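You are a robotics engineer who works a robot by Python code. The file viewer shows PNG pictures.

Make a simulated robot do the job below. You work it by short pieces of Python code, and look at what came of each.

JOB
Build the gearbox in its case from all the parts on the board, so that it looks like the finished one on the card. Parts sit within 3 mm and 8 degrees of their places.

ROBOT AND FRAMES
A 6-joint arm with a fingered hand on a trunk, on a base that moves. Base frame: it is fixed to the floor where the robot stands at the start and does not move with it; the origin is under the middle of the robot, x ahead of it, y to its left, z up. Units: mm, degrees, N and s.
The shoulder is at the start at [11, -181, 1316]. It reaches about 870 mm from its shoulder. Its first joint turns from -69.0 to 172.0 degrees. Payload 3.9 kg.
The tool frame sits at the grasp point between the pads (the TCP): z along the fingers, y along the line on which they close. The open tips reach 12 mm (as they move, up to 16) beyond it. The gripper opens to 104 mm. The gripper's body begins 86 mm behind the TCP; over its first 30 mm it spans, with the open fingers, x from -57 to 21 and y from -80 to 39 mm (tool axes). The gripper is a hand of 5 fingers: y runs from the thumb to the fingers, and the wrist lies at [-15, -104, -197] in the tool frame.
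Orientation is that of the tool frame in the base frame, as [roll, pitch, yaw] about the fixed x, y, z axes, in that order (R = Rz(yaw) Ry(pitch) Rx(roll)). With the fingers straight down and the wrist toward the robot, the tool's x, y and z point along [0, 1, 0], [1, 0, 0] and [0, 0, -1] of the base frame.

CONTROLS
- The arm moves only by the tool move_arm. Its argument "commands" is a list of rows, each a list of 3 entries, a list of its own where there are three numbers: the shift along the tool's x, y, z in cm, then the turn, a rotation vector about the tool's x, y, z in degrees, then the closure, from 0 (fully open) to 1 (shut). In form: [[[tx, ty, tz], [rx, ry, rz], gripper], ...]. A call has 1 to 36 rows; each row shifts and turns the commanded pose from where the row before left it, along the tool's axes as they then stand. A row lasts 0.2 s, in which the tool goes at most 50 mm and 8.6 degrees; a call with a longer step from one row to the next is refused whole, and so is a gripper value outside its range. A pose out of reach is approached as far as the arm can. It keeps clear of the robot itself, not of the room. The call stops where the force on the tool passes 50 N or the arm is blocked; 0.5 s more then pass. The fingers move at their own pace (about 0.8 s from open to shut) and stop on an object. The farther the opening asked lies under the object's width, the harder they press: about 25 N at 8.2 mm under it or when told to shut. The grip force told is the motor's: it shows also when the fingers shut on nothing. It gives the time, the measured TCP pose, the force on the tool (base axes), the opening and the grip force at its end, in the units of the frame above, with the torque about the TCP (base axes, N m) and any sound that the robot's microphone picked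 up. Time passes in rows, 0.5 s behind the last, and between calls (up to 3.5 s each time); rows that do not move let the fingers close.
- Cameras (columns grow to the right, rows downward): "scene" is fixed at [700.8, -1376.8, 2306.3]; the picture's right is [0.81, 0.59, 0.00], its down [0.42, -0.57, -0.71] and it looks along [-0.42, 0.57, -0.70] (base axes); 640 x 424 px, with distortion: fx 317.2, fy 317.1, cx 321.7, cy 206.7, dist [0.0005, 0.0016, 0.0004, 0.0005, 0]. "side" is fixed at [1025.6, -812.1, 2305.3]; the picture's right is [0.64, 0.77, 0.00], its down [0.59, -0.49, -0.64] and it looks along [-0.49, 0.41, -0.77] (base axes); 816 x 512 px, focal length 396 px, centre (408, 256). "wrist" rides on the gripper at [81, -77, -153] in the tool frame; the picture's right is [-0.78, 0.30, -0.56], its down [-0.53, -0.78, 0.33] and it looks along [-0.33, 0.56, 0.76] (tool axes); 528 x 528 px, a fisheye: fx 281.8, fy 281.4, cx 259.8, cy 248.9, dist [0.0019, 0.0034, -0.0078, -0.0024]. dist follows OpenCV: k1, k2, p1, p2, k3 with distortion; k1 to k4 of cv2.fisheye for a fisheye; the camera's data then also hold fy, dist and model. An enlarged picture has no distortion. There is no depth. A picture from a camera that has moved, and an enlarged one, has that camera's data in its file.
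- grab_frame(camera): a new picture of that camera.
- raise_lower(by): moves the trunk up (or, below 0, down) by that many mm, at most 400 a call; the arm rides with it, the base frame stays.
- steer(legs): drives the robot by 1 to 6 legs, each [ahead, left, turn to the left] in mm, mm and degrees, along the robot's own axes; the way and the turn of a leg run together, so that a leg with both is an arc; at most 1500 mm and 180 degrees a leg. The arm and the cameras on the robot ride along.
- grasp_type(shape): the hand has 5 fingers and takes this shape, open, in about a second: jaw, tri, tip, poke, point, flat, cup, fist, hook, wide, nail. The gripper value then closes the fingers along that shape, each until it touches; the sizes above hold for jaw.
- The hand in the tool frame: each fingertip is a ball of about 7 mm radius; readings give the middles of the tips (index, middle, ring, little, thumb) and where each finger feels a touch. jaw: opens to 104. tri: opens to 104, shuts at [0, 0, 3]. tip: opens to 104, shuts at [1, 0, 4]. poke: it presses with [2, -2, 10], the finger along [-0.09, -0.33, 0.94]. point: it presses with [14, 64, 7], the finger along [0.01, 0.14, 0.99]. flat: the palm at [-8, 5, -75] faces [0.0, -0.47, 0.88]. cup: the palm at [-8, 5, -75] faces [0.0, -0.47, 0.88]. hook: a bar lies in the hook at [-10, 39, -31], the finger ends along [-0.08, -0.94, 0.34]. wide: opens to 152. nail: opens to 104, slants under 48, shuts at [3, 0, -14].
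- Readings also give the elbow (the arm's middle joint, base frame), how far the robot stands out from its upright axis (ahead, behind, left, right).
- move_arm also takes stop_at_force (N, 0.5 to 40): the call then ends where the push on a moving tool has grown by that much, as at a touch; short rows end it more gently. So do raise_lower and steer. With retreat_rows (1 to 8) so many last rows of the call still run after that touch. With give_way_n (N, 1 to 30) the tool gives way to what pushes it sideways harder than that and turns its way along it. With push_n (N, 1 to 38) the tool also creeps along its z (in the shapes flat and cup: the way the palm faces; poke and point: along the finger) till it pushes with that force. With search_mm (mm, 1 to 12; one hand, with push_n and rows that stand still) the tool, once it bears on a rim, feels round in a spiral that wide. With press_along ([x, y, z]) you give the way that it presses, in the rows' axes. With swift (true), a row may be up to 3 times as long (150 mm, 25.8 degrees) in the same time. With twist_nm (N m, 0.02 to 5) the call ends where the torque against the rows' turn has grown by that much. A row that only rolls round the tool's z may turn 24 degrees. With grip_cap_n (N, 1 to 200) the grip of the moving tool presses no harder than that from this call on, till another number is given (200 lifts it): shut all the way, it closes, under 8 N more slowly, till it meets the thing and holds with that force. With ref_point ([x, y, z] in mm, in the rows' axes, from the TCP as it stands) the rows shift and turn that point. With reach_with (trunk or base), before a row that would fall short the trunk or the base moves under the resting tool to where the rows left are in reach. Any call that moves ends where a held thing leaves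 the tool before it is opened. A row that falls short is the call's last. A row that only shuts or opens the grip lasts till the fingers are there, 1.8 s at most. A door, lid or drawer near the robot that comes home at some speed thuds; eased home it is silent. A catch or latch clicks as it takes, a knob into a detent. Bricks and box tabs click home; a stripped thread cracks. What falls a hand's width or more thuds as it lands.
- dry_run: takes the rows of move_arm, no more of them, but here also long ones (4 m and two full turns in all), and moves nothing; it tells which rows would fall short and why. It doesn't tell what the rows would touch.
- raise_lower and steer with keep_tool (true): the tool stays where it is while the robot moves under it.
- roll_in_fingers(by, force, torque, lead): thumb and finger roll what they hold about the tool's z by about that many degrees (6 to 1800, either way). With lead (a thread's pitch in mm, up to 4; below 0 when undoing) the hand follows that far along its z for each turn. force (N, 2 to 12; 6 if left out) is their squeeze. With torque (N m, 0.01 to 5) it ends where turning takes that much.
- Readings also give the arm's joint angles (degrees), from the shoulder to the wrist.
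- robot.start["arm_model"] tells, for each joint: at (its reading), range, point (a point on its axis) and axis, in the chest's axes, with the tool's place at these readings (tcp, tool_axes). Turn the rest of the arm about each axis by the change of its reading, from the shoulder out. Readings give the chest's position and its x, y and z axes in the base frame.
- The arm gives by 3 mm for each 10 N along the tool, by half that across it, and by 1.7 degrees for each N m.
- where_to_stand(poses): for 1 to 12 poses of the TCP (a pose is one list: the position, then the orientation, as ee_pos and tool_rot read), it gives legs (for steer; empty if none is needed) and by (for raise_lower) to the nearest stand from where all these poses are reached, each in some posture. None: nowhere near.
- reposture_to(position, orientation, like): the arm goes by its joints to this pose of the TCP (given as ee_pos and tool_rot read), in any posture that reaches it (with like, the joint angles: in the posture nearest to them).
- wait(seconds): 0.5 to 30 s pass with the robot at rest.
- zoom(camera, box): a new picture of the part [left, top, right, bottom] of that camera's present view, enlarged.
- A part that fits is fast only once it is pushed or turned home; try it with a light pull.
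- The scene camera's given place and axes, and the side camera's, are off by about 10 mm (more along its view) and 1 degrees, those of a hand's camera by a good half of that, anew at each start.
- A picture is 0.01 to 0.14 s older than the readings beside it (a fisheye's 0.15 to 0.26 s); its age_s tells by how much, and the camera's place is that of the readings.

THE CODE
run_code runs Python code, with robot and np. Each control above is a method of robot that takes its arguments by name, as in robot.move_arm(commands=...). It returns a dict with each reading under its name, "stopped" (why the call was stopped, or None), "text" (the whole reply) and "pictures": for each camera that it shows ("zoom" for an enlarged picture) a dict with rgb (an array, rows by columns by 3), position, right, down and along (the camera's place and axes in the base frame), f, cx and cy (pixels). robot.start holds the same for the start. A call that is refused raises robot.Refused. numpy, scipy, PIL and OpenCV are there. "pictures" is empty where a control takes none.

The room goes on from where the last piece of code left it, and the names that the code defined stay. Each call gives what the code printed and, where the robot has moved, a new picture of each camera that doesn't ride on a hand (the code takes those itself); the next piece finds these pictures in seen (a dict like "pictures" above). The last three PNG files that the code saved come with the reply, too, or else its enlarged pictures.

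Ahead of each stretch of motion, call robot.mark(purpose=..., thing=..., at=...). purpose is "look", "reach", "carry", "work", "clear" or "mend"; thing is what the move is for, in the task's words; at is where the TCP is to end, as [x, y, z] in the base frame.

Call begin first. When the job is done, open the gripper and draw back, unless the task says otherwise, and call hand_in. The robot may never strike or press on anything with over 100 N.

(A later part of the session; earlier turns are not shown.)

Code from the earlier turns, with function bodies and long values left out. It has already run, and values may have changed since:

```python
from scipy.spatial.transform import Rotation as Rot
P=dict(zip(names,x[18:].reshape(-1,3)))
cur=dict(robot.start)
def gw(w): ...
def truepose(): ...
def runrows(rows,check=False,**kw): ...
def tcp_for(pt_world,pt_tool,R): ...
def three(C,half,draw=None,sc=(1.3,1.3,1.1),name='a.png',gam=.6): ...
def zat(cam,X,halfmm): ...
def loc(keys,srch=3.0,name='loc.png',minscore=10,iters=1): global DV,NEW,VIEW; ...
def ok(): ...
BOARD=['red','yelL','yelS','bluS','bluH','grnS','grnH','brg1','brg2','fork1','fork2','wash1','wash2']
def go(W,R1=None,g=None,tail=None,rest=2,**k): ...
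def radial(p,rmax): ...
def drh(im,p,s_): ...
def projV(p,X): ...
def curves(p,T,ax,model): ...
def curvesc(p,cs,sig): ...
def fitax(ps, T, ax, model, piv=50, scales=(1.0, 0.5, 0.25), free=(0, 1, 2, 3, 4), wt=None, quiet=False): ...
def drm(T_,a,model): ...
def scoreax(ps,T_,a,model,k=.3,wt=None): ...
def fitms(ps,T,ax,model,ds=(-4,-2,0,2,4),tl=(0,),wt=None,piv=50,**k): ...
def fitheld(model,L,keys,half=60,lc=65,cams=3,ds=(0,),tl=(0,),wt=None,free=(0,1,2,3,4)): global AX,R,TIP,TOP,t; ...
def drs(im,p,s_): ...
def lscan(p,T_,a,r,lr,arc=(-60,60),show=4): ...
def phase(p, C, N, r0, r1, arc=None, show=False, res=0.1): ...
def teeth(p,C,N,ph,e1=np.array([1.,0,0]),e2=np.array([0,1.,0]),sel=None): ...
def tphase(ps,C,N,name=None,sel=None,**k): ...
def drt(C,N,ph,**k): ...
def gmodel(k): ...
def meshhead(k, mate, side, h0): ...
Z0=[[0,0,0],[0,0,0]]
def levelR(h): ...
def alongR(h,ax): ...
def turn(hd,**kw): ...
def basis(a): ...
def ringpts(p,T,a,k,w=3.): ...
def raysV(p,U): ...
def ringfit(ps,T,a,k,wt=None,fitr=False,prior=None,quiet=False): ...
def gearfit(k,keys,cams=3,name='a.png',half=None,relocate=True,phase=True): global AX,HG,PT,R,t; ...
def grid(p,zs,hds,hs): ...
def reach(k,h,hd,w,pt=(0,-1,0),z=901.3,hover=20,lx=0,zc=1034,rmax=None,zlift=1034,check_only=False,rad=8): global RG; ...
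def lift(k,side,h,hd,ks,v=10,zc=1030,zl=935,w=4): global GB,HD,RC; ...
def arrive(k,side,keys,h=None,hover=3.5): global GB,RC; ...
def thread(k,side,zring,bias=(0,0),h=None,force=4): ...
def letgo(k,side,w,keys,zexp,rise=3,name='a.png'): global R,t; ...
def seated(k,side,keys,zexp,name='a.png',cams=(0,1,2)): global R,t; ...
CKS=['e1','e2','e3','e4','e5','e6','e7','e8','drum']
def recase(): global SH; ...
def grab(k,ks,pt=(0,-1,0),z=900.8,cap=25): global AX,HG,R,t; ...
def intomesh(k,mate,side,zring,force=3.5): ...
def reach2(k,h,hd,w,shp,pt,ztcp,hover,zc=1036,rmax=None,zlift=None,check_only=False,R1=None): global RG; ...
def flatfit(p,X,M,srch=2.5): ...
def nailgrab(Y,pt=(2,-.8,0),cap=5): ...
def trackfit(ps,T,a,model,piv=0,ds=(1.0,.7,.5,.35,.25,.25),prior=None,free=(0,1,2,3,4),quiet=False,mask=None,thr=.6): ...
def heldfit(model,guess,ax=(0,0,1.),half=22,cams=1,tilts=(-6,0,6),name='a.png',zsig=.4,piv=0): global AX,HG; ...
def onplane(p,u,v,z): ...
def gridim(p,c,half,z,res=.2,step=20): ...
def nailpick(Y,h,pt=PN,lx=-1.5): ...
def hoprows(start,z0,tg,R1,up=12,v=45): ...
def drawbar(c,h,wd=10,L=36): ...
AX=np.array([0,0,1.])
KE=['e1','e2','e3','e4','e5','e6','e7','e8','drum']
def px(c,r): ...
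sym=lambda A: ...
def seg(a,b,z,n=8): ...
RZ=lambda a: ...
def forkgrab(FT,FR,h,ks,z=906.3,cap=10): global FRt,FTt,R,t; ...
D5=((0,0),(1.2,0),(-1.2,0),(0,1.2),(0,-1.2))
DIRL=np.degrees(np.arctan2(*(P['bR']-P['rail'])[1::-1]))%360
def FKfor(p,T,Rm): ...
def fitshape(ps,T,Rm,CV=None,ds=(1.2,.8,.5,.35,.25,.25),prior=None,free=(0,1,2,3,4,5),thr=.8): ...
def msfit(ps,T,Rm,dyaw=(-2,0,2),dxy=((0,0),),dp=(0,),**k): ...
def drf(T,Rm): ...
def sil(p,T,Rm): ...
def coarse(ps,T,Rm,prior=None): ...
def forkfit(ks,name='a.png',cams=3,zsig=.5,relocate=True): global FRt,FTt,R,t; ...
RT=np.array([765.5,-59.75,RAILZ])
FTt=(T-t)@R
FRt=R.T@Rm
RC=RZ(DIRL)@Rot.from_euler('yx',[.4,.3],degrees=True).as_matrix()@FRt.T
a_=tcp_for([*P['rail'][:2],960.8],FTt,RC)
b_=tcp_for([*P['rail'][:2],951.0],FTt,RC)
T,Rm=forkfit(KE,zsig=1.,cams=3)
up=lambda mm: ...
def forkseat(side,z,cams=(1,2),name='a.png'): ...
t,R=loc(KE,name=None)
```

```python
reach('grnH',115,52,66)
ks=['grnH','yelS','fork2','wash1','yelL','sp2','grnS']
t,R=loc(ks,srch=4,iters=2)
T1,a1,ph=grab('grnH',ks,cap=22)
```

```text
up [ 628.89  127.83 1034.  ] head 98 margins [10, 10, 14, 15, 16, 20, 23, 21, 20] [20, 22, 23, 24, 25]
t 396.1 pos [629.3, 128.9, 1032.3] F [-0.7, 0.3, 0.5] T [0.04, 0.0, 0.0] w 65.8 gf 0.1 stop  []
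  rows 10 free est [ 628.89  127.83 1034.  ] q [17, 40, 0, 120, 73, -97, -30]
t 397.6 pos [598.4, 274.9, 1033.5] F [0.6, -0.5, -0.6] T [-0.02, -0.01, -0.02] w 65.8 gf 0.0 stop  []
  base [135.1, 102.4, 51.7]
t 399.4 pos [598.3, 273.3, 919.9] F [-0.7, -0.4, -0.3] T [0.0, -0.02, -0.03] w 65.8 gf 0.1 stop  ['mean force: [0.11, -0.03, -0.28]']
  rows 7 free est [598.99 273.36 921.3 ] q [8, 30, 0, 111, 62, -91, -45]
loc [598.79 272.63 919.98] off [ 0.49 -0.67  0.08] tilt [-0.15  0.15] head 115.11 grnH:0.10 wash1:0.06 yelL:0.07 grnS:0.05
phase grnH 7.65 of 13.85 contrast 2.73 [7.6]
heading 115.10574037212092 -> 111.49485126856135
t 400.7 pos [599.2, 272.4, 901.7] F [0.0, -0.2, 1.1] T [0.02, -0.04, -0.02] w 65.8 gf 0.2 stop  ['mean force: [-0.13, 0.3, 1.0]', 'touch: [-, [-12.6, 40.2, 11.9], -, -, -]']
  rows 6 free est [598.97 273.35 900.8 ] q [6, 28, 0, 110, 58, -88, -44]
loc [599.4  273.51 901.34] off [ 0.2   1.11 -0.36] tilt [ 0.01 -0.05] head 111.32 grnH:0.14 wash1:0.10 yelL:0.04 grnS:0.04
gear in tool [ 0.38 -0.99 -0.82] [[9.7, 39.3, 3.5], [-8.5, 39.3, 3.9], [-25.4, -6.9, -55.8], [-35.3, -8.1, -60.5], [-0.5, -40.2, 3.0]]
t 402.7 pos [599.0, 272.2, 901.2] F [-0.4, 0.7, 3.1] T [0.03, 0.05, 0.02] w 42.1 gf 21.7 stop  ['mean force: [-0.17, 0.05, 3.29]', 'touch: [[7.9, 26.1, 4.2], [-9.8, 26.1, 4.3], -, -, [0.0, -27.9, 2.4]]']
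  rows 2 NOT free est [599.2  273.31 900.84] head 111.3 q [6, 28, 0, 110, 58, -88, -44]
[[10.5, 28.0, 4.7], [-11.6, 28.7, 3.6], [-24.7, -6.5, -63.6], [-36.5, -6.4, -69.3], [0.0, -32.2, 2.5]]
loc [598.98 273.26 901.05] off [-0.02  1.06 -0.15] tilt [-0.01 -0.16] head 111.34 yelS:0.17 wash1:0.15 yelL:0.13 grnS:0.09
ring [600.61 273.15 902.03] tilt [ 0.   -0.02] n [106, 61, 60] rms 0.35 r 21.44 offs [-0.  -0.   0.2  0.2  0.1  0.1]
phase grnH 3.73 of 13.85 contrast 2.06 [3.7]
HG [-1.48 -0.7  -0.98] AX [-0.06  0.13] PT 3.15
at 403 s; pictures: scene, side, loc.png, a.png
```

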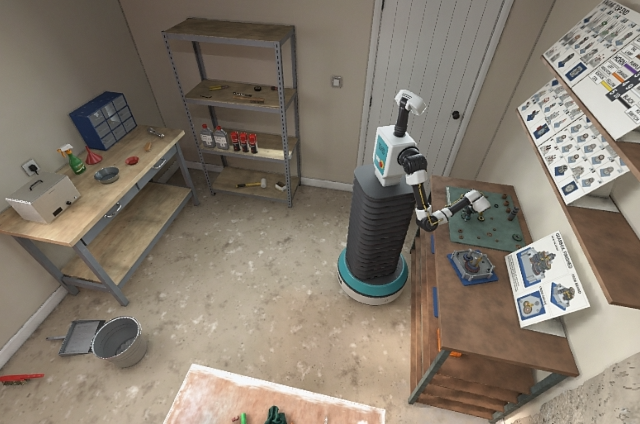

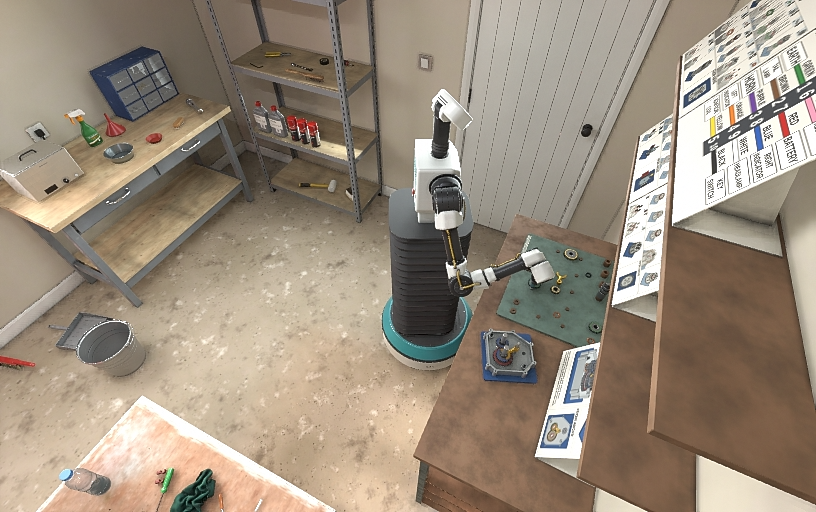

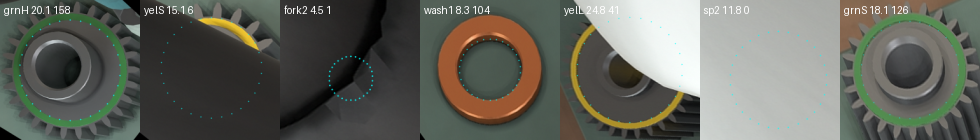

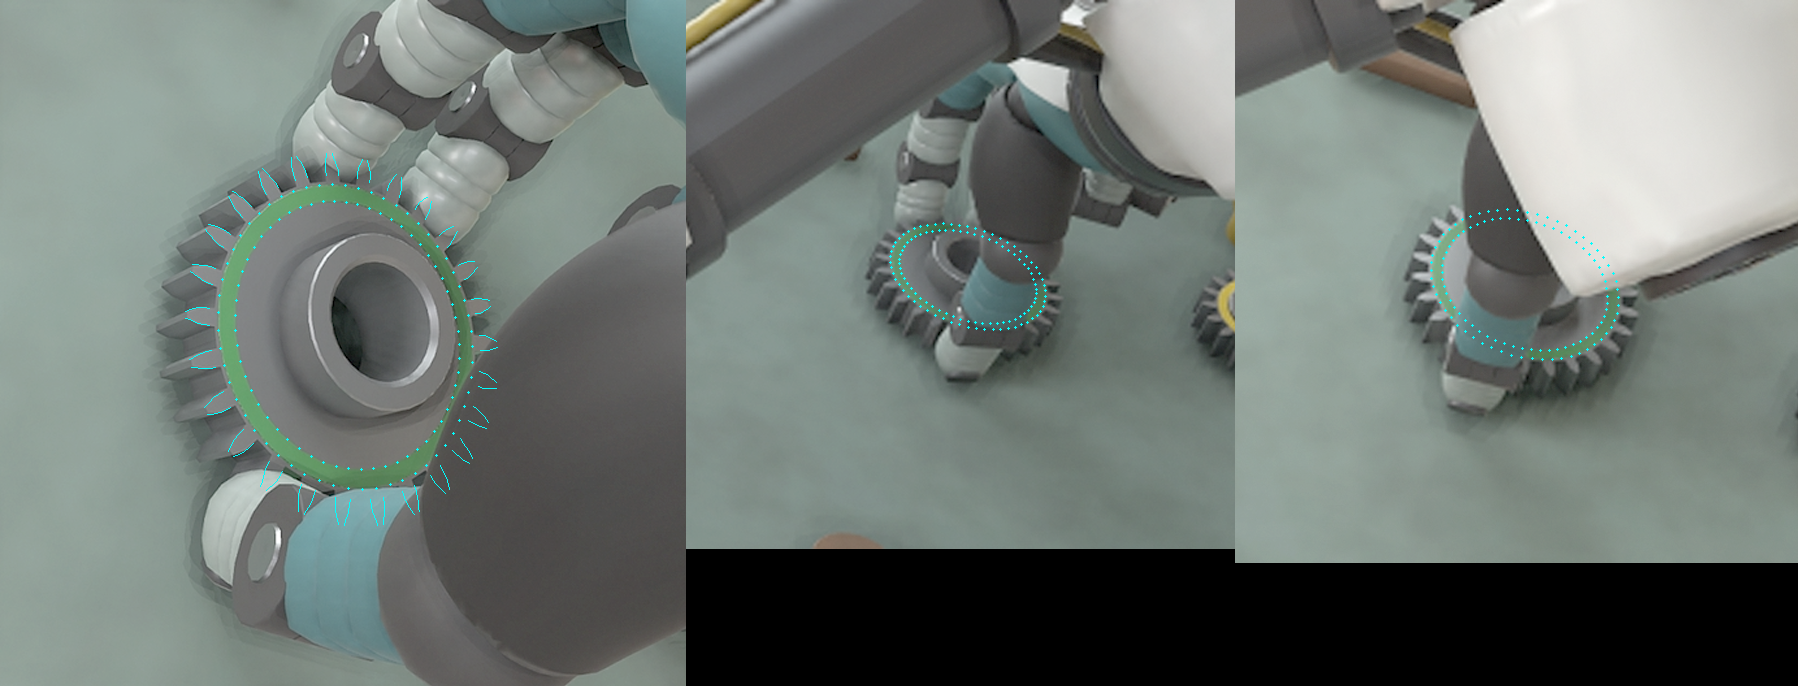

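```python
CKS=[k for k in CKS if k!='rail']; recase()
T=np.array([*P['rail'][:2],949.5]); Cf=T+RZ(254.5)@[27,0,6]; ps=[zat('scene',Cf,50),zat('side',Cf,50)]; msfit(ps,T,RZ(255),dyaw=(-1,0,1),dxy=D5)
ks2=['yelS','fork2','wash1','yelL','sp2','grnS']
lift('grnH','bL',86,23.5,ks2,v=11)
KE=['e1','e2','e3','e4','e5','e6','e7','e8','drum']
if np.abs(np.degrees(AX[:2])).max()<5: T1,a1,ph=arrive('grnH','bL',KE,h=86)
```

```text
case [-5.62 -6.9   1.21] e1:0.4 e2:0.0 e3:0.9 e4:0.6 e5:1.1 e6:1.0 e7:0.3 e8:0.4 drum:0.6 e1:0.5 e2:1.5 e3:0.3 e4:0.6 e5:0.4 e6:0.9 e7:1.4 e8:0.5 drum:1.4
case moved [ 0.22 -1.15  0.  ]
  fork 47.8 [765.95 -60.56 948.47] dir 255.60 nose up 3.67 roll -0.52
  fork 47.8 [765.93 -60.54 948.47] dir 255.60 nose up 3.64 roll -0.58
  fork 47.8 [765.97 -60.61 948.48] dir 255.57 nose up 3.61 roll -0.55
[ 729.87  215.36 1030.  ] [26, 26, 27, 25, 22, 21, 21] [22, 23, 24, 24]
t 407.1 pos [731.0, 215.6, 1029.3] F [0.4, -0.1, -1.8] T [-0.03, 0.0, 0.0] w 41.3 gf 22.1 stop  ['mean force: [-0.04, -0.11, -2.15]', 'touch: [[7.2, 23.7, 3.7], [-8.2, 25.9, 3.7], -, -, [-0.5, -28.0, 3.3]]']
  rows 21 free est [ 729.87  215.36 1030.  ] q [24, 51, 0, 95, 84, -94, -49]
loc [ 730.66  216.22 1028.23] off [-0.34  0.62 -1.07] tilt [-0.07 -0.18] head 113.92 yelS:0.08 fork2:0.05 wash1:0.03 yelL:0.02 grnS:0.01
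ring [ 734.52  216.77 1027.55] tilt [-3.66 -2.6 ] n [80, 47, 72] rms 0.62 r 21.44 offs [-0.  -0.   0.1  1.5 -0.1  1.1]
phase grnH 2.63 of 13.85 contrast 1.76 [2.5]
HG [-3.76 -1.06  0.67] AX [ 4.26 -0.75] PT 13.32
slip [-2.28 -0.36  1.64]
t 409.1 pos [712.5, -76.9, 1028.6] F [-0.5, 0.1, -2.5] T [0.01, 0.02, -0.01] w 41.3 gf 22.1 stop  ['touch: [[7.2, 24.1, 4.5], [-7.9, 26.3, 3.9], -, -, [0.1, -28.2, 3.0]]']
  base [136.3, 103.2, 23.9]
t 410.6 pos [710.9, -77.8, 1026.1] F [-0.6, -0.2, -1.6] T [0.0, 0.0, 0.0] w 40.5 gf 22.0 stop  ['mean force: [-0.25, -0.14, -1.54]', 'touch: [[8.3, 21.9, 2.7], [-10.4, 25.9, 4.6], -, -, [-1.4, -27.0, 2.4]]']
  rows 4 free est [ 710.68  -77.58 1024.4 ] q [18, 56, 0, 100, 86, -86, -50]
loc [ 711.58  -77.88 1025.37] off [ 0.68 -0.08 -0.73] tilt [4.23 0.6 ] head 85.79 e1:0.15 e2:0.07 e6:0.05 e7:0.03 e8:0.14
loc [ 711.58  -77.88 1025.37] off [ 0.68 -0.08 -0.73] tilt [4.23 0.6 ] head 85.79 e1:0.15 e2:0.07 e6:0.05 e7:0.02 e8:0.14
ring [ 717.43  -79.   1025.05] tilt [1.14 0.25] n [74, 54, 48] rms 0.34 r 21.44 offs [-0.   0.   0.2 -0.1  0.  -0.3]
phase grnH 13.23 of 13.85 contrast 1.68 [13.2]
HG [-5.88 -0.69  0.74] AX [ 3.06 -0.58] PT 10.52
slip [-2.13  0.37  0.07] bore off [ 3.27 -0.05  4.56]
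at 411 s; pictures: scene, side, loc.png, a.png
```

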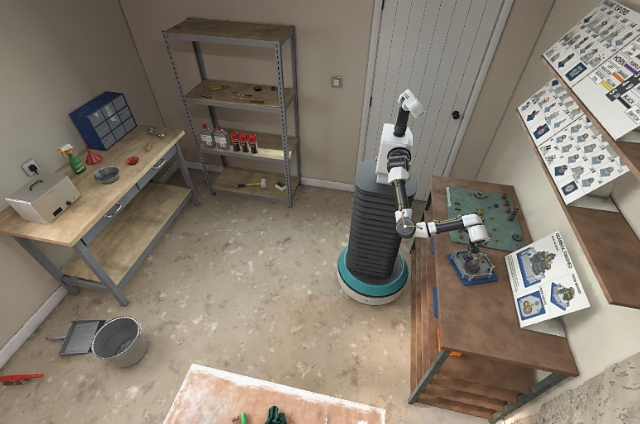

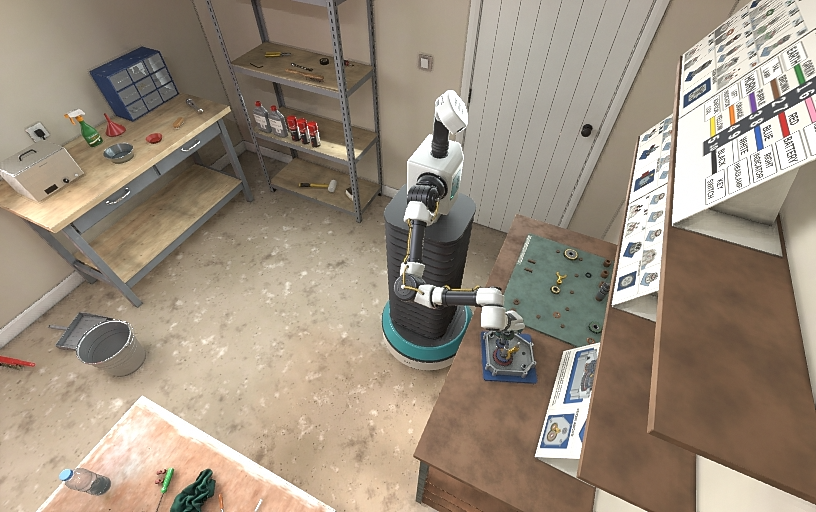

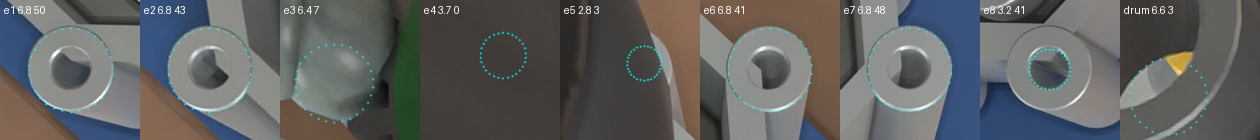

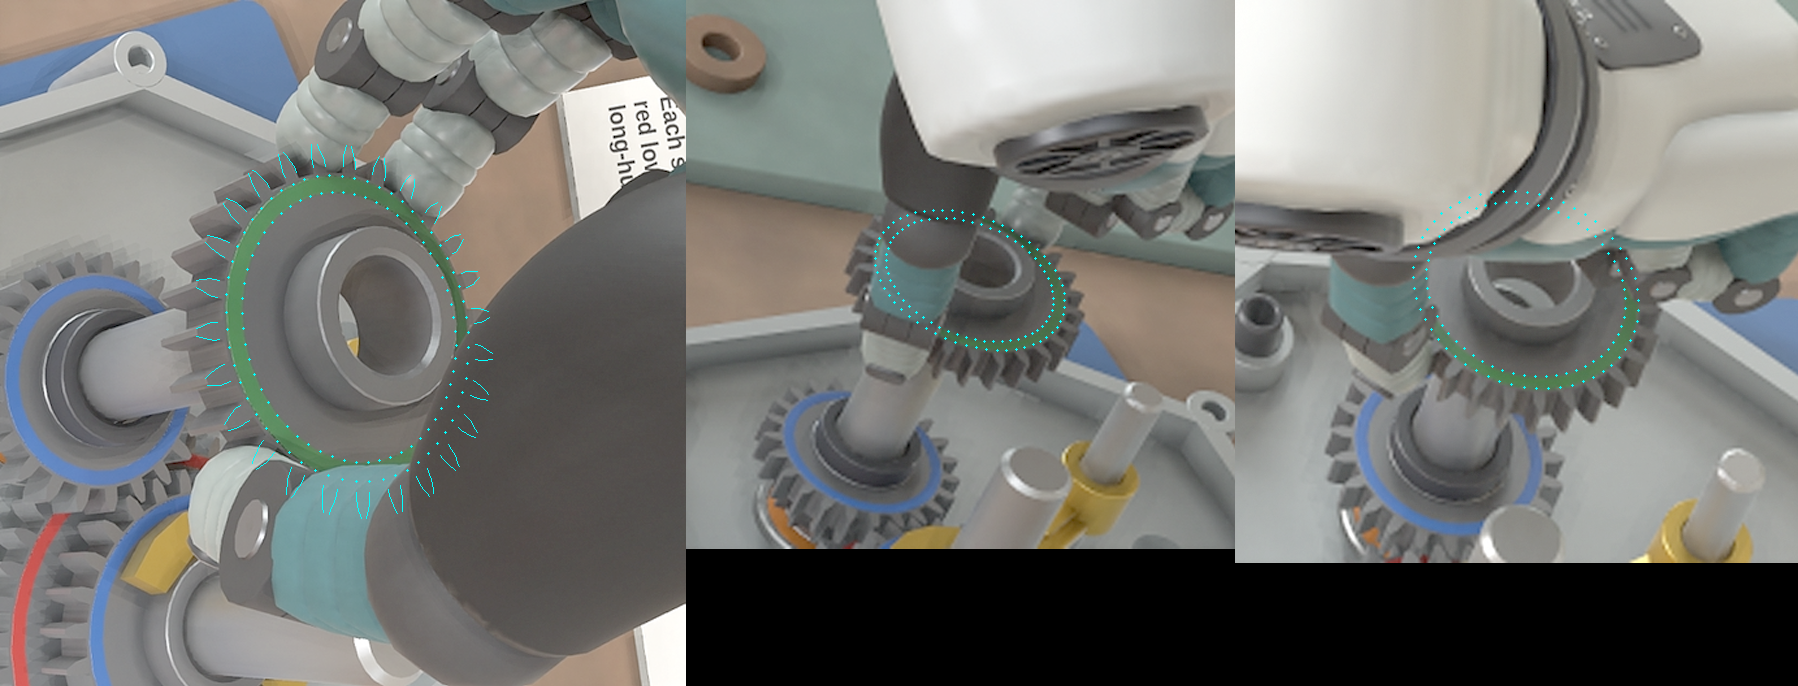

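```python
thread('grnH','bL',972.4,bias=(-.7,0),h=86)
print(cur['fingertips'])
T1,a1,ph=gearfit('grnH',KE); print(T1-P['bL'])
```

```text
t 413.4 pos [707.2, -76.6, 973.1] F [-0.4, 0.2, -2.0] T [-0.01, 0.01, -0.05] w 40.7 gf 22.4 stop  ['mean force: [-0.01, -0.09, -2.04]', 'touch: [[7.1, 24.4, 3.8], [-10.1, 26.8, 4.1], -, -, [-0.7, -27.0, 2.9]]']
  rows 13 free est [708.19 -77.8  972.83] q [16, 50, 0, 96, 81, -85, -55]
[[9.2, 25.4, 2.5], [-9.8, 29.6, 4.5], [-25.0, -5.7, -66.4], [-36.8, -5.9, -71.1], [0.3, -30.9, 2.8]]
loc [708.22 -77.57 972.62] off [ 1.02 -0.97 -0.48] tilt [3.19 0.17] head 86.26 e1:0.10 e2:0.05 e3:0.14 e6:0.11 e7:0.03 e8:0.16
ring [714.43 -78.71 971.96] tilt [-0.59  0.01] n [66, 50, 48] rms 0.34 r 21.44 offs [-0.   0.   0.3  0.1  0.2 -0.1]
phase grnH 13.64 of 13.85 contrast 1.46 [13.6]
HG [-6.23 -0.74  1.  ] AX [ 3.76 -0.4 ] PT 10.45
[ 0.04  0.18 53.25]
at 414 s; pictures: scene, side, a.png
```

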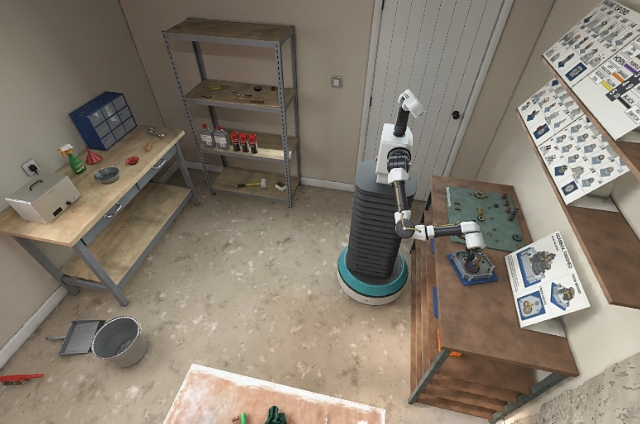

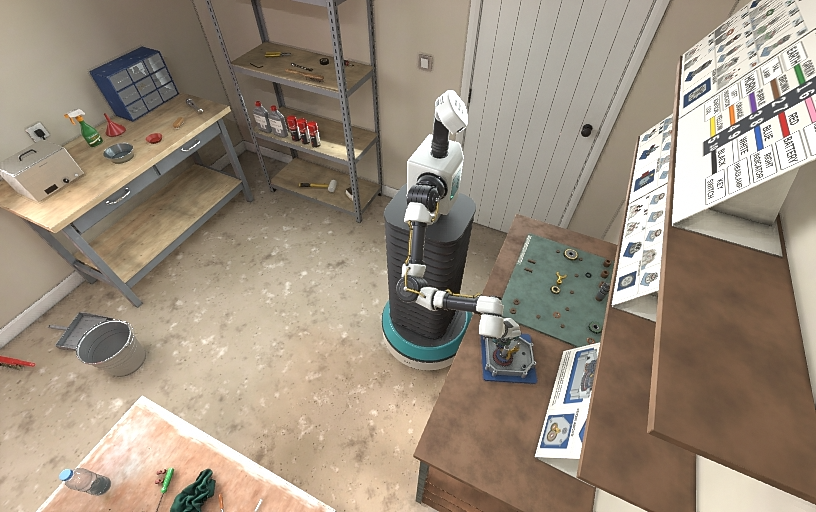

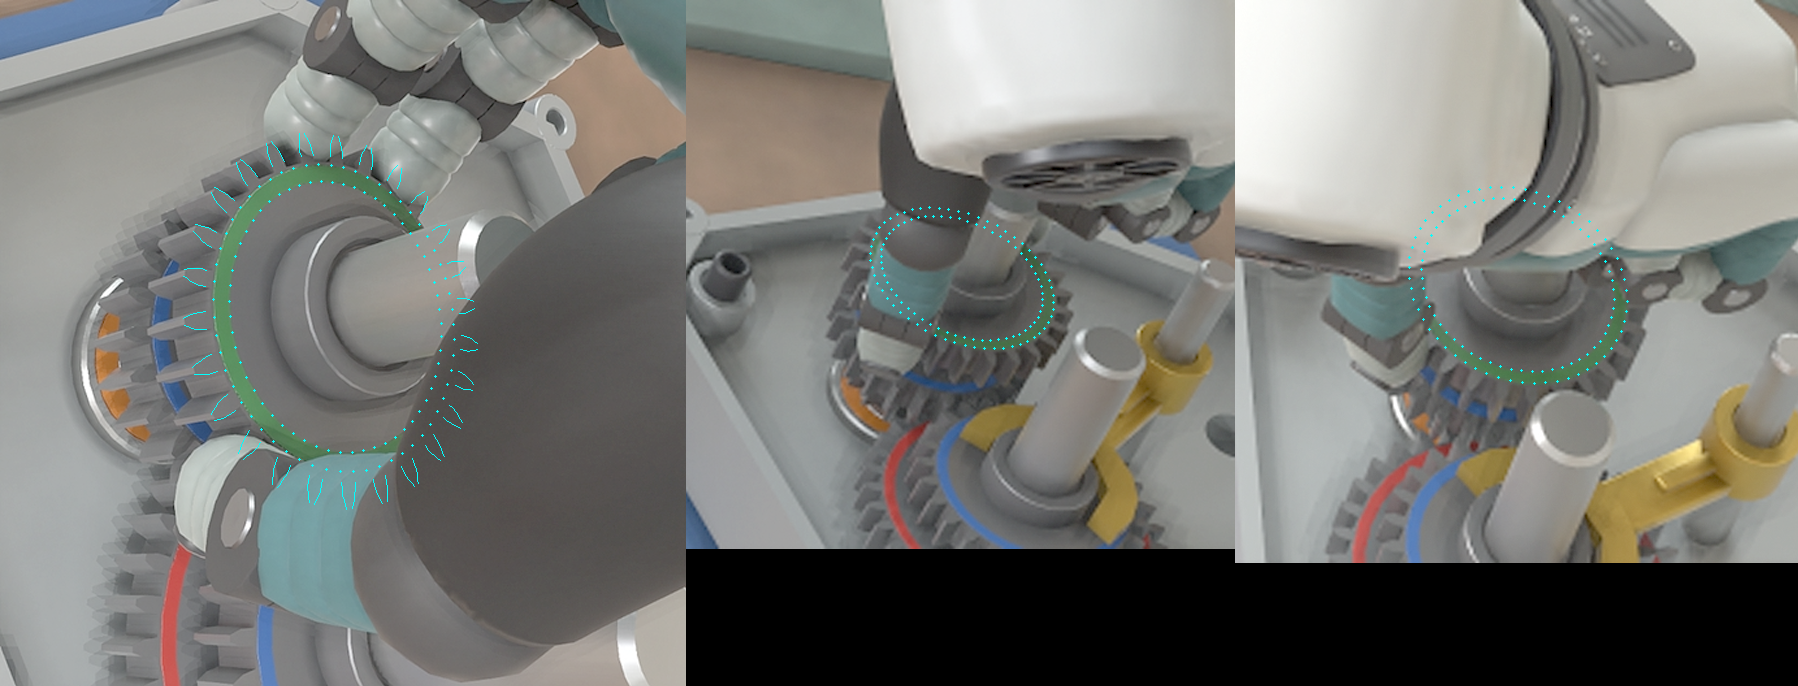

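```python
letgo('grnH','bL',63,KE,970.6)
grid(P['grnS'],[900,960,1030],[45,50,55,60,65],[30,40,50,60,70,80])
grid(P['bR'],[968,1030],[15,18,21,24],[10,15,20,25,30,35])
```

```text
t 415.6 pos [708.7, -78.4, 976.9] F [-0.1, 0.0, -0.2] T [-0.01, 0.02, -0.02] w 63.7 gf 0.0 stop  ['mean force: [-0.07, -0.02, -0.13]']
  rows 4 free est [708.22 -77.57 975.62] head 86.3 q [16, 51, 0, 96, 81, -85, -55]
loc [708.33 -77.39 976.61] off [-0.37  1.01 -0.29] tilt [3.26 0.22] head 86.32 e1:0.10 e2:0.06 e3:0.11 e6:0.09 e7:0.01 e8:0.19
ring [714.08 -79.29 970.72] tilt [-0.18 -0.  ] n [95, 51, 58] rms 0.53 r 21.44 offs [-0.   0.   0.6 -0.9  0.7 -0.7]
phase grnH 12.38 of 13.85 contrast 2.02 [12.5]
grnH off [-0.31 -0.39  0.12]
        30   40   50   60   70   80
  45    20   17    0    .    .    .
  50    30   29   24   11    .    .
  55    38   37   34   27    8    .
  60    30   28   26   25   25    .
  65    18   15   14   13   14   16
        10   15   20   25   30   35
  15    25   26   26   27   27   27
  18    27   28   29   30   31   31
  21    30   28   26   24   23   22
  24    20   17   15   13   12   11
at 416 s; pictures: scene, side, a.png
```

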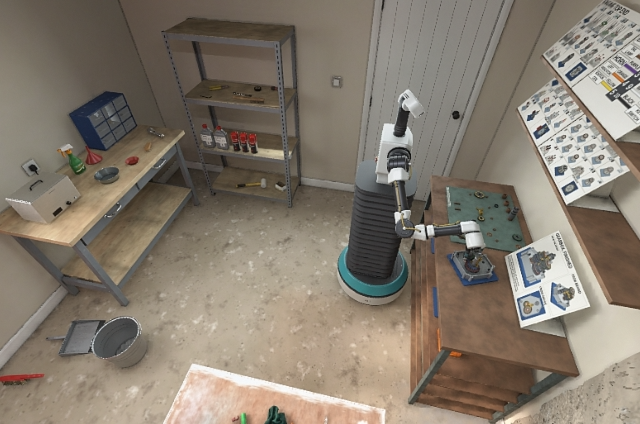

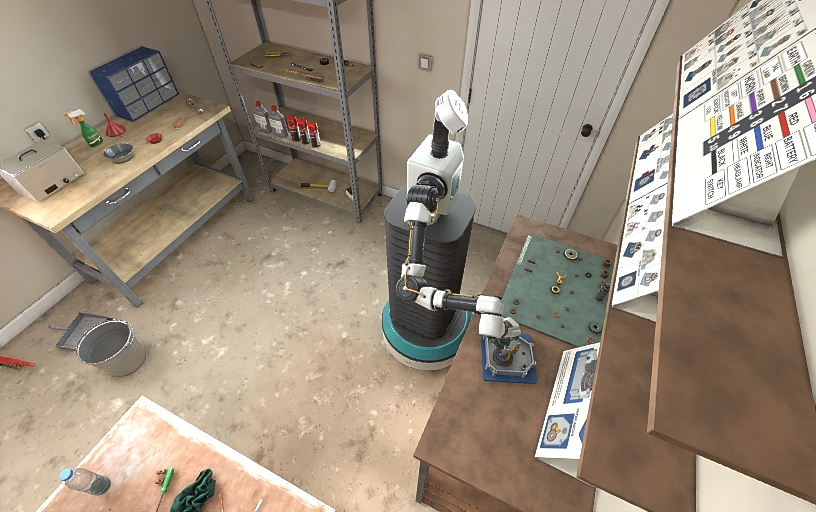

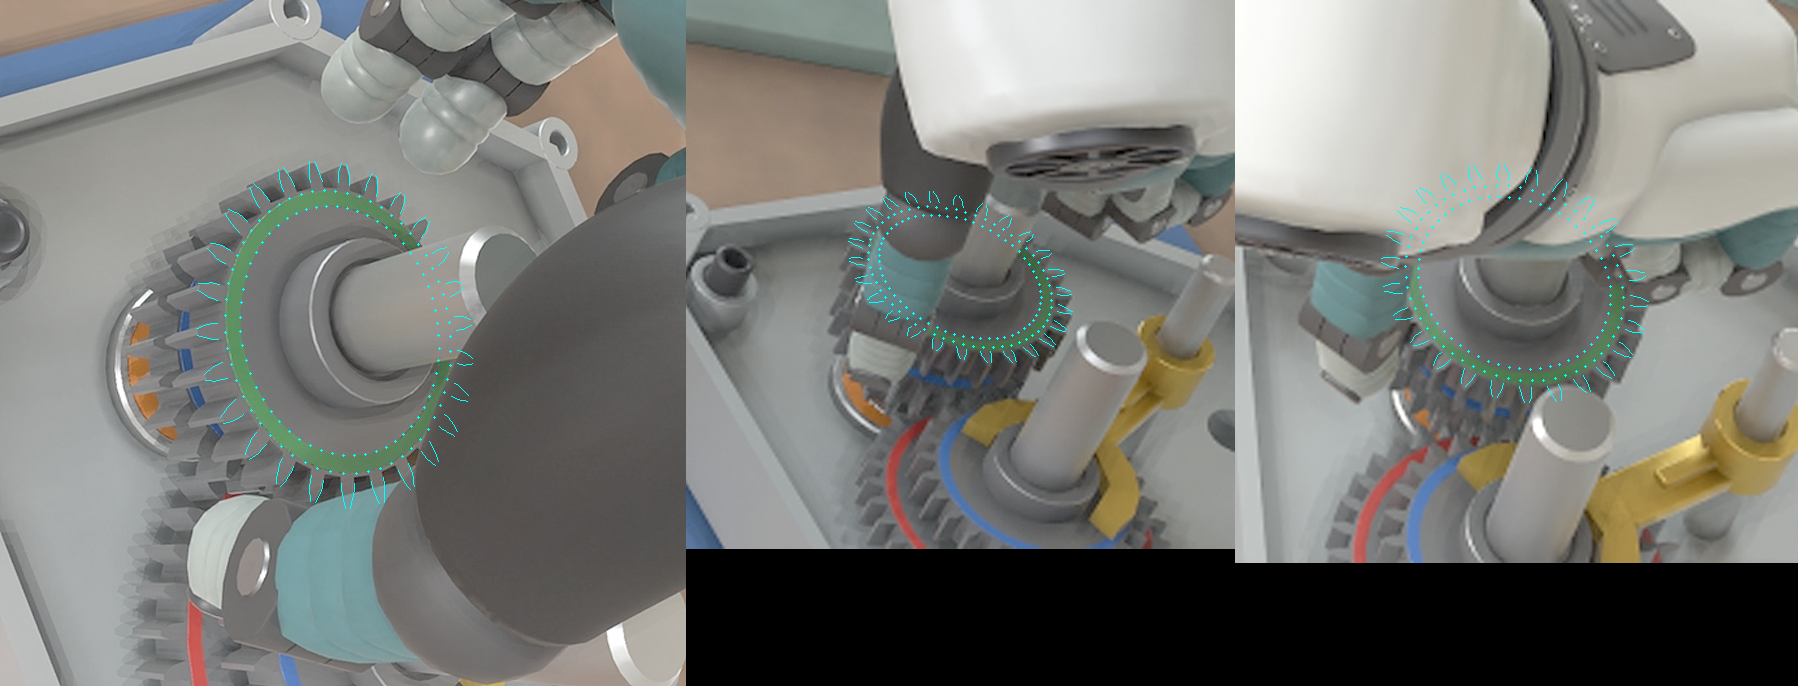

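```python
reach('grnS',54,56,61,rmax=690,check_only=True)
reach('grnS',54,56,61,rmax=690)
ks=['grnS','wash2','wash1','yelS','fork2','sp2','yelL']
t,R=loc(ks,srch=4,iters=2)
three(P['grnS']+[10,10,30],85,None,name='b.png')
```

```text
up [ 790.74 -115.46 1034.  ] head 22 margins [19, 17, 16, 15, 15, 15, 16, 17, 19, 22, 24] [26, 30, 33, 35, 36, 37, 38]
  up [ 790.74 -115.46 1034.  ] head 22 margins [19, 17, 16, 15, 15, 15, 16, 17, 19, 22, 24] [26, 30, 33, 35, 36, 37, 38]
t 418.2 pos [790.8, -115.9, 1033.3] F [0.0, 0.2, -0.2] T [-0.01, -0.01, -0.01] w 62.2 gf 0.0 stop  []
  rows 11 free est [ 790.74 -115.46 1034.  ] q [21, 47, 0, 98, 44, -79, 8]
t 420.3 pos [807.7, 266.1, 1035.1] F [-0.4, 0.3, 0.7] T [-0.02, 0.02, -0.01] w 62.1 gf 0.1 stop  []
  base [134.1, 102.2, 55.8]
t 422.6 pos [898.9, 288.2, 920.8] F [-0.5, -1.0, 0.3] T [0.01, 0.01, 0.0] w 62.1 gf 0.1 stop  ['mean force: [0.33, 0.34, -0.04]']
  rows 10 free est [897.73 287.75 921.3 ] q [40, 34, 0, 53, 38, -62, -20]
loc [899.77 287.15 920.4 ] off [ 0.87 -1.05 -0.4 ] tilt [0.   0.24] head 54.04 grnS:0.28 wash2:0.08 wash1:0.08 sp2:0.03
at 423 s; pictures: scene, side, loc.png, b.png
```

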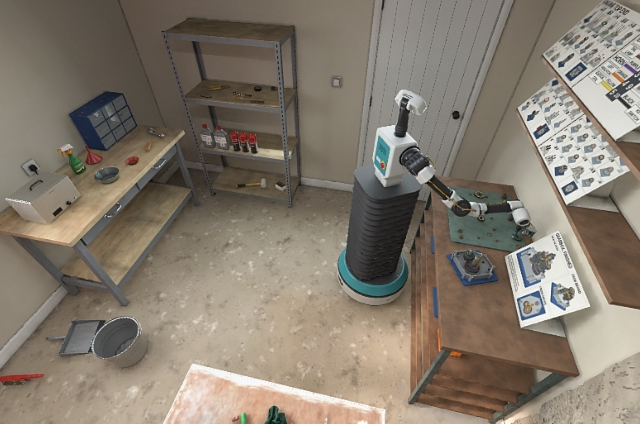

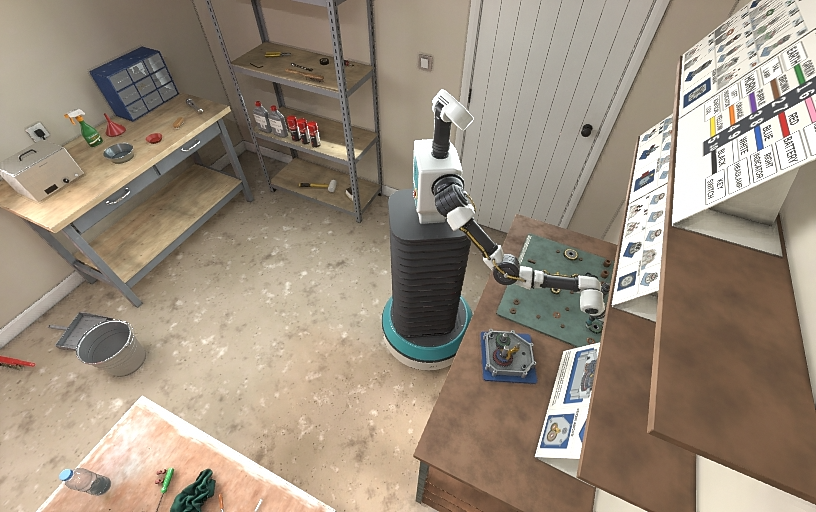

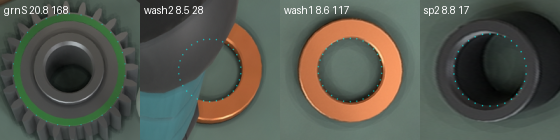

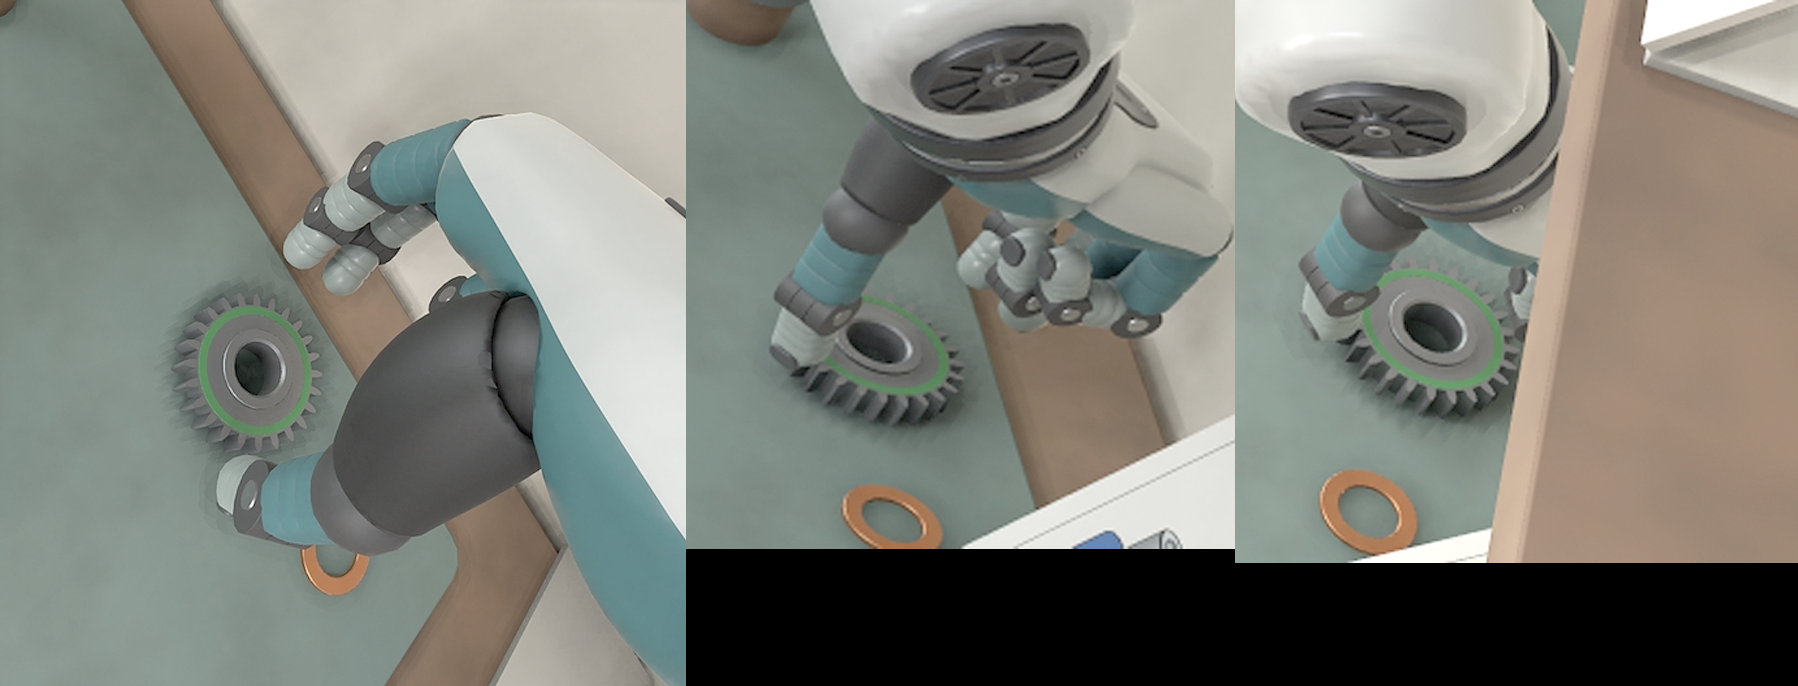

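```python
recase(); seated('grnH','bL',None,970.6,cams=(1,2),name=None)
T1,a1,ph=grab('grnS',ks,cap=22)
```

```text
case [-5.37 -7.68  1.18] e1:0.4 e2:0.4 e3:0.5 e4:0.5 e5:0.4 e6:0.4 e7:0.5 e8:0.6 drum:0.8 e1:0.4 e2:1.8 e3:0.6 e4:0.4 e5:0.4 e6:0.9 e7:0.9 e8:0.3 drum:0.8
case moved [ 0.24 -0.78  0.  ]
ring [714.68 -79.89 970.38] tilt [ 0.02 -0.02] n [104, 103] rms 0.20 r 21.44 offs [ 0. -0. -0.  0.]
phase grnH 12.11 of 13.85 contrast 1.80 [12.0, 12.2]
grnH off [ 0.03 -0.23 -0.22]
phase grnS 2.76 of 15.00 contrast 2.30 [2.8]
heading 54.038355605944936 -> 55.26045759752947
t 424.6 pos [897.5, 288.5, 902.5] F [-0.1, -0.4, 0.1] T [0.08, -0.06, -0.03] w 62.1 gf 0.0 stop  ['mean force: [0.29, 0.08, 1.57]', 'touch: [-, [-10.1, 37.7, 11.8], -, -, -]']
  rows 7 free est [897.72 288.1  900.8 ] q [40, 33, 0, 50, 38, -60, -23]
loc [897.56 288.17 901.86] off [ 0.06 -0.33 -0.64] tilt [ 0.21 -0.06] head 55.03 grnS:0.19 wash2:0.09 wash1:0.14 sp2:0.04
gear in tool [-0.36 -1.24 -0.29] [[8.7, 39.1, 3.9], [-9.0, 38.1, 3.6], [-25.4, -6.8, -55.2], [-36.1, -7.7, -62.3], [-0.9, -38.7, 2.7]]
t 425.9 pos [897.0, 288.7, 902.3] F [0.9, 0.4, 2.6] T [0.03, 0.0, -0.04] w 43.8 gf 22.4 stop  ['mean force: [0.05, 0.21, 2.84]', 'touch: [[10.0, 25.4, 6.4], [-8.9, 24.0, 4.5], -, -, [1.5, -27.0, 3.4]]']
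  rows 2 NOT free est [897.06 288.37 901.66] head 55.0 q [40, 33, 0, 50, 38, -60, -23]
[[9.1, 28.4, 4.0], [-9.1, 28.0, 3.9], [-25.5, -7.1, -57.2], [-36.4, -8.0, -62.8], [-0.6, -31.2, 2.6]]
loc [897.15 288.59 901.96] off [ 0.15 -0.11 -0.34] tilt [ 0.16 -0.03] head 55.05 wash2:0.17 wash1:0.09 sp2:0.03
ring [896.03 286.19 902.1 ] tilt [-0.09 -0.01] n [120, 78, 64] rms 0.53 r 19.44 offs [-0.  -0.   0.3  1.3  0.4  1.3]
phase grnS 2.43 of 15.00 contrast 1.92 [2.5]
HG [-0.46 -2.61 -0.14] AX [ 0.21 -0.12] PT 7.38
at 426 s; pictures: scene, side, a.png
```

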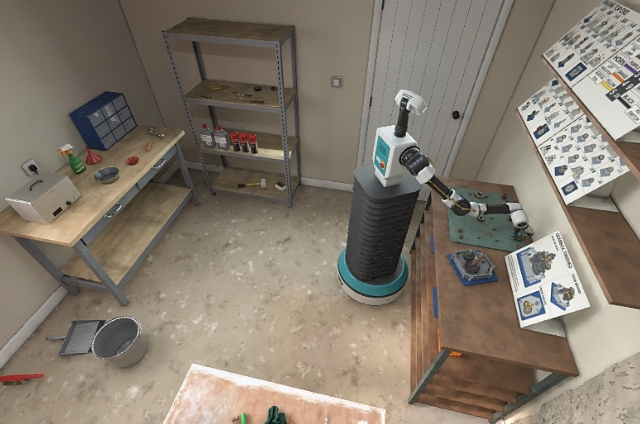

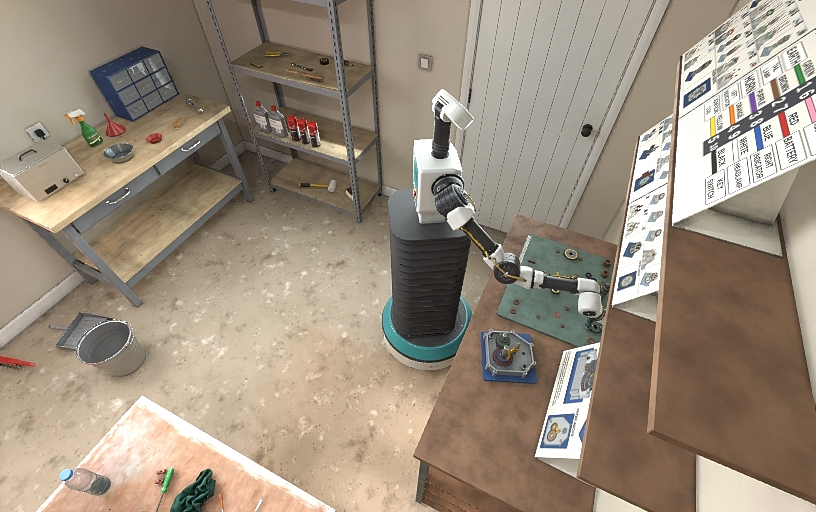

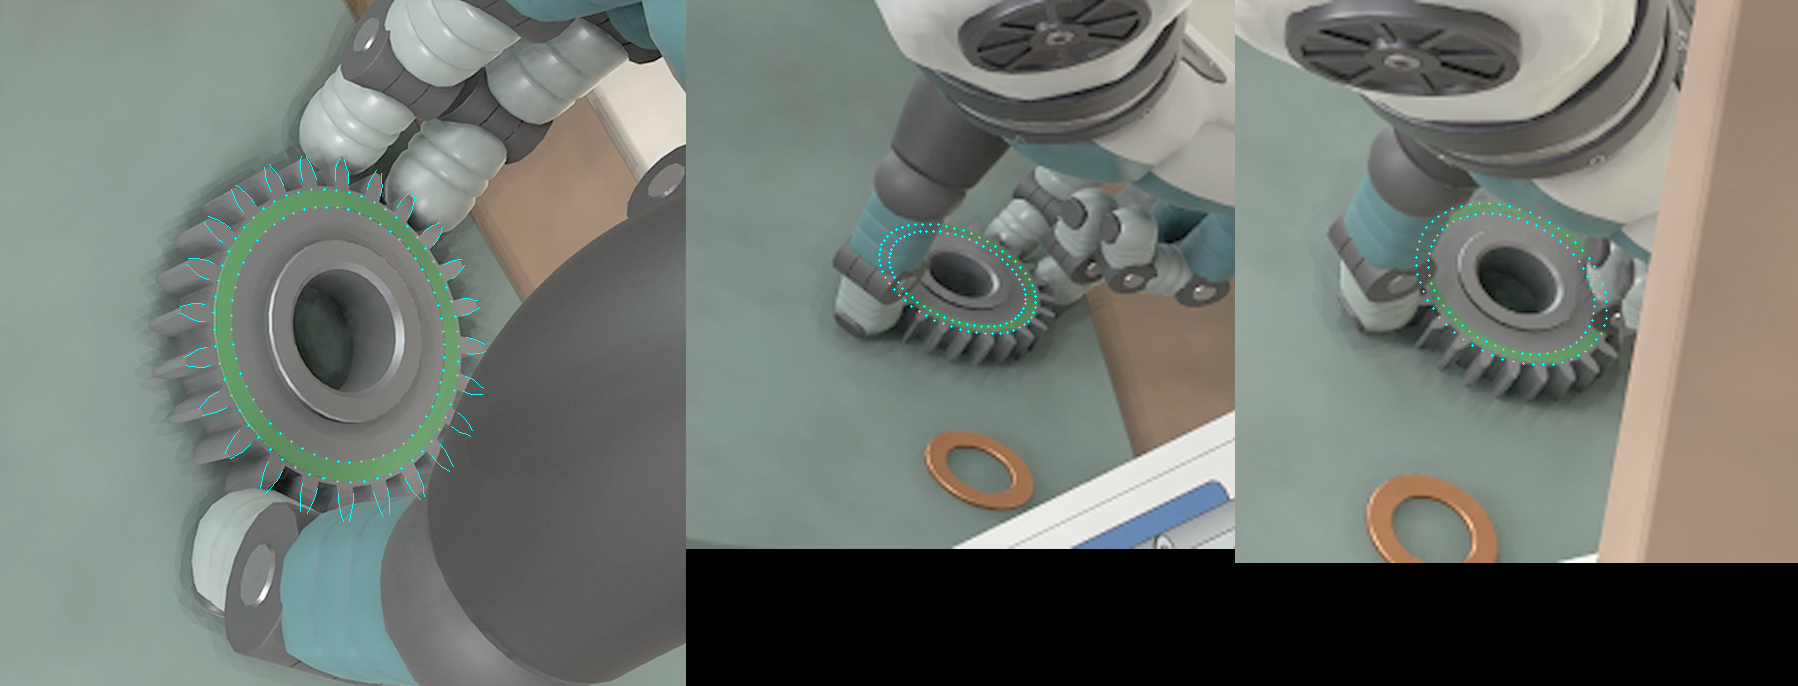

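```python
h=meshhead('grnS','grnH','R',21); print(h)
ks2=['wash2','wash1','yelS','fork2','sp2','yelL']
lift('grnS','bR',h,20,ks2,v=12)
if np.abs(np.degrees(AX[:2])).max()<6: T1,a1,ph=arrive('grnS','bR',KE,h=meshhead('grnS','grnH','R',21)); print(meshhead('grnS','grnH','R',21))
```

```text
16.937111313602827
[ 762.4   289.08 1030.  ] [37, 37, 35, 34, 33, 32, 31] [33, 34, 35, 36]
t 430.5 pos [763.0, 289.1, 1030.8] F [-0.2, -0.4, -1.4] T [0.04, 0.01, 0.02] w 38.7 gf 21.7 stop  ['mean force: [0.04, 0.13, -1.31]', 'touch: [[7.3, 22.6, 3.9], [-9.6, 23.8, 4.5], -, -, [0.0, -26.4, 3.7]]']
  rows 19 free est [ 762.4   289.08 1030.  ] q [19, 40, 0, 106, 36, -84, 13]
loc [ 762.72  288.25 1029.41] off [-0.28 -0.85 -1.39] tilt [-0.11  0.07] head 52.78 wash1:0.02 yelS:0.07 fork2:0.10 yelL:0.02
ring [ 762.78  286.9  1029.81] tilt [ 0.44 -0.71] n [120, 42, 84] rms 0.70 r 19.44 offs [-0.  -0.   0.7  1.9  0.5  1.5]
phase grnS 13.32 of 15.00 contrast 1.60 [13.2]
HG [-0.86 -1.04 -0.41] AX [-0.91 -0.28] PT 5.54
slip [-0.4   1.57 -0.27]
t 432.5 pos [752.2, -109.5, 1031.2] F [-0.1, 0.3, -1.5] T [-0.04, -0.01, -0.01] w 38.4 gf 22.2 stop  ['touch: [[8.1, 22.9, 3.9], [-8.3, 24.1, 4.1], -, -, [-1.5, -26.5, 3.3]]']
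  base [138.4, 106.7, 20.5]
t 433.6 pos [751.6, -112.7, 1025.0] F [-0.1, -0.6, -1.1] T [0.01, -0.01, 0.02] w 38.5 gf 22.1 stop  ['mean force: [-0.13, 0.39, -1.61]', 'touch: [[8.3, 23.3, 4.2], [-7.8, 23.8, 2.9], -, -, [-1.2, -25.6, 3.5]]']
  rows 5 free est [ 751.78 -112.75 1023.61] q [17, 42, 0, 106, 39, -82, 13]
loc [ 751.72 -114.56 1024.58] off [ 0.12 -1.86 -0.42] tilt [-0.    0.87] head 18.49 e1:0.15 e2:0.07 e3:0.11 e4:0.16 e5:0.14 e7:0.19 e8:0.10 drum:0.06
loc [ 751.72 -114.57 1024.58] off [ 0.12 -1.87 -0.42] tilt [-0.    0.87] head 18.49 e1:0.15 e2:0.07 e3:0.11 e4:0.16 e5:0.13 e7:0.19 e8:0.10 drum:0.06
ring [ 751.12 -115.83 1025.01] tilt [-0.31  0.32] n [120, 84, 28] rms 0.31 r 19.44 offs [-0.  -0.   0.3 -0.1  0.4  0.2]
phase grnS 10.78 of 15.00 contrast 1.69 [10.8]
HG [-1.   -0.97 -0.46] AX [-0.43 -0.47] PT 7.29
slip [-0.15  0.07 -0.05] bore off [-0.02 -1.87  4.51]
17.032533166907882
at 434 s; pictures: scene, side, loc.png, a.png
```

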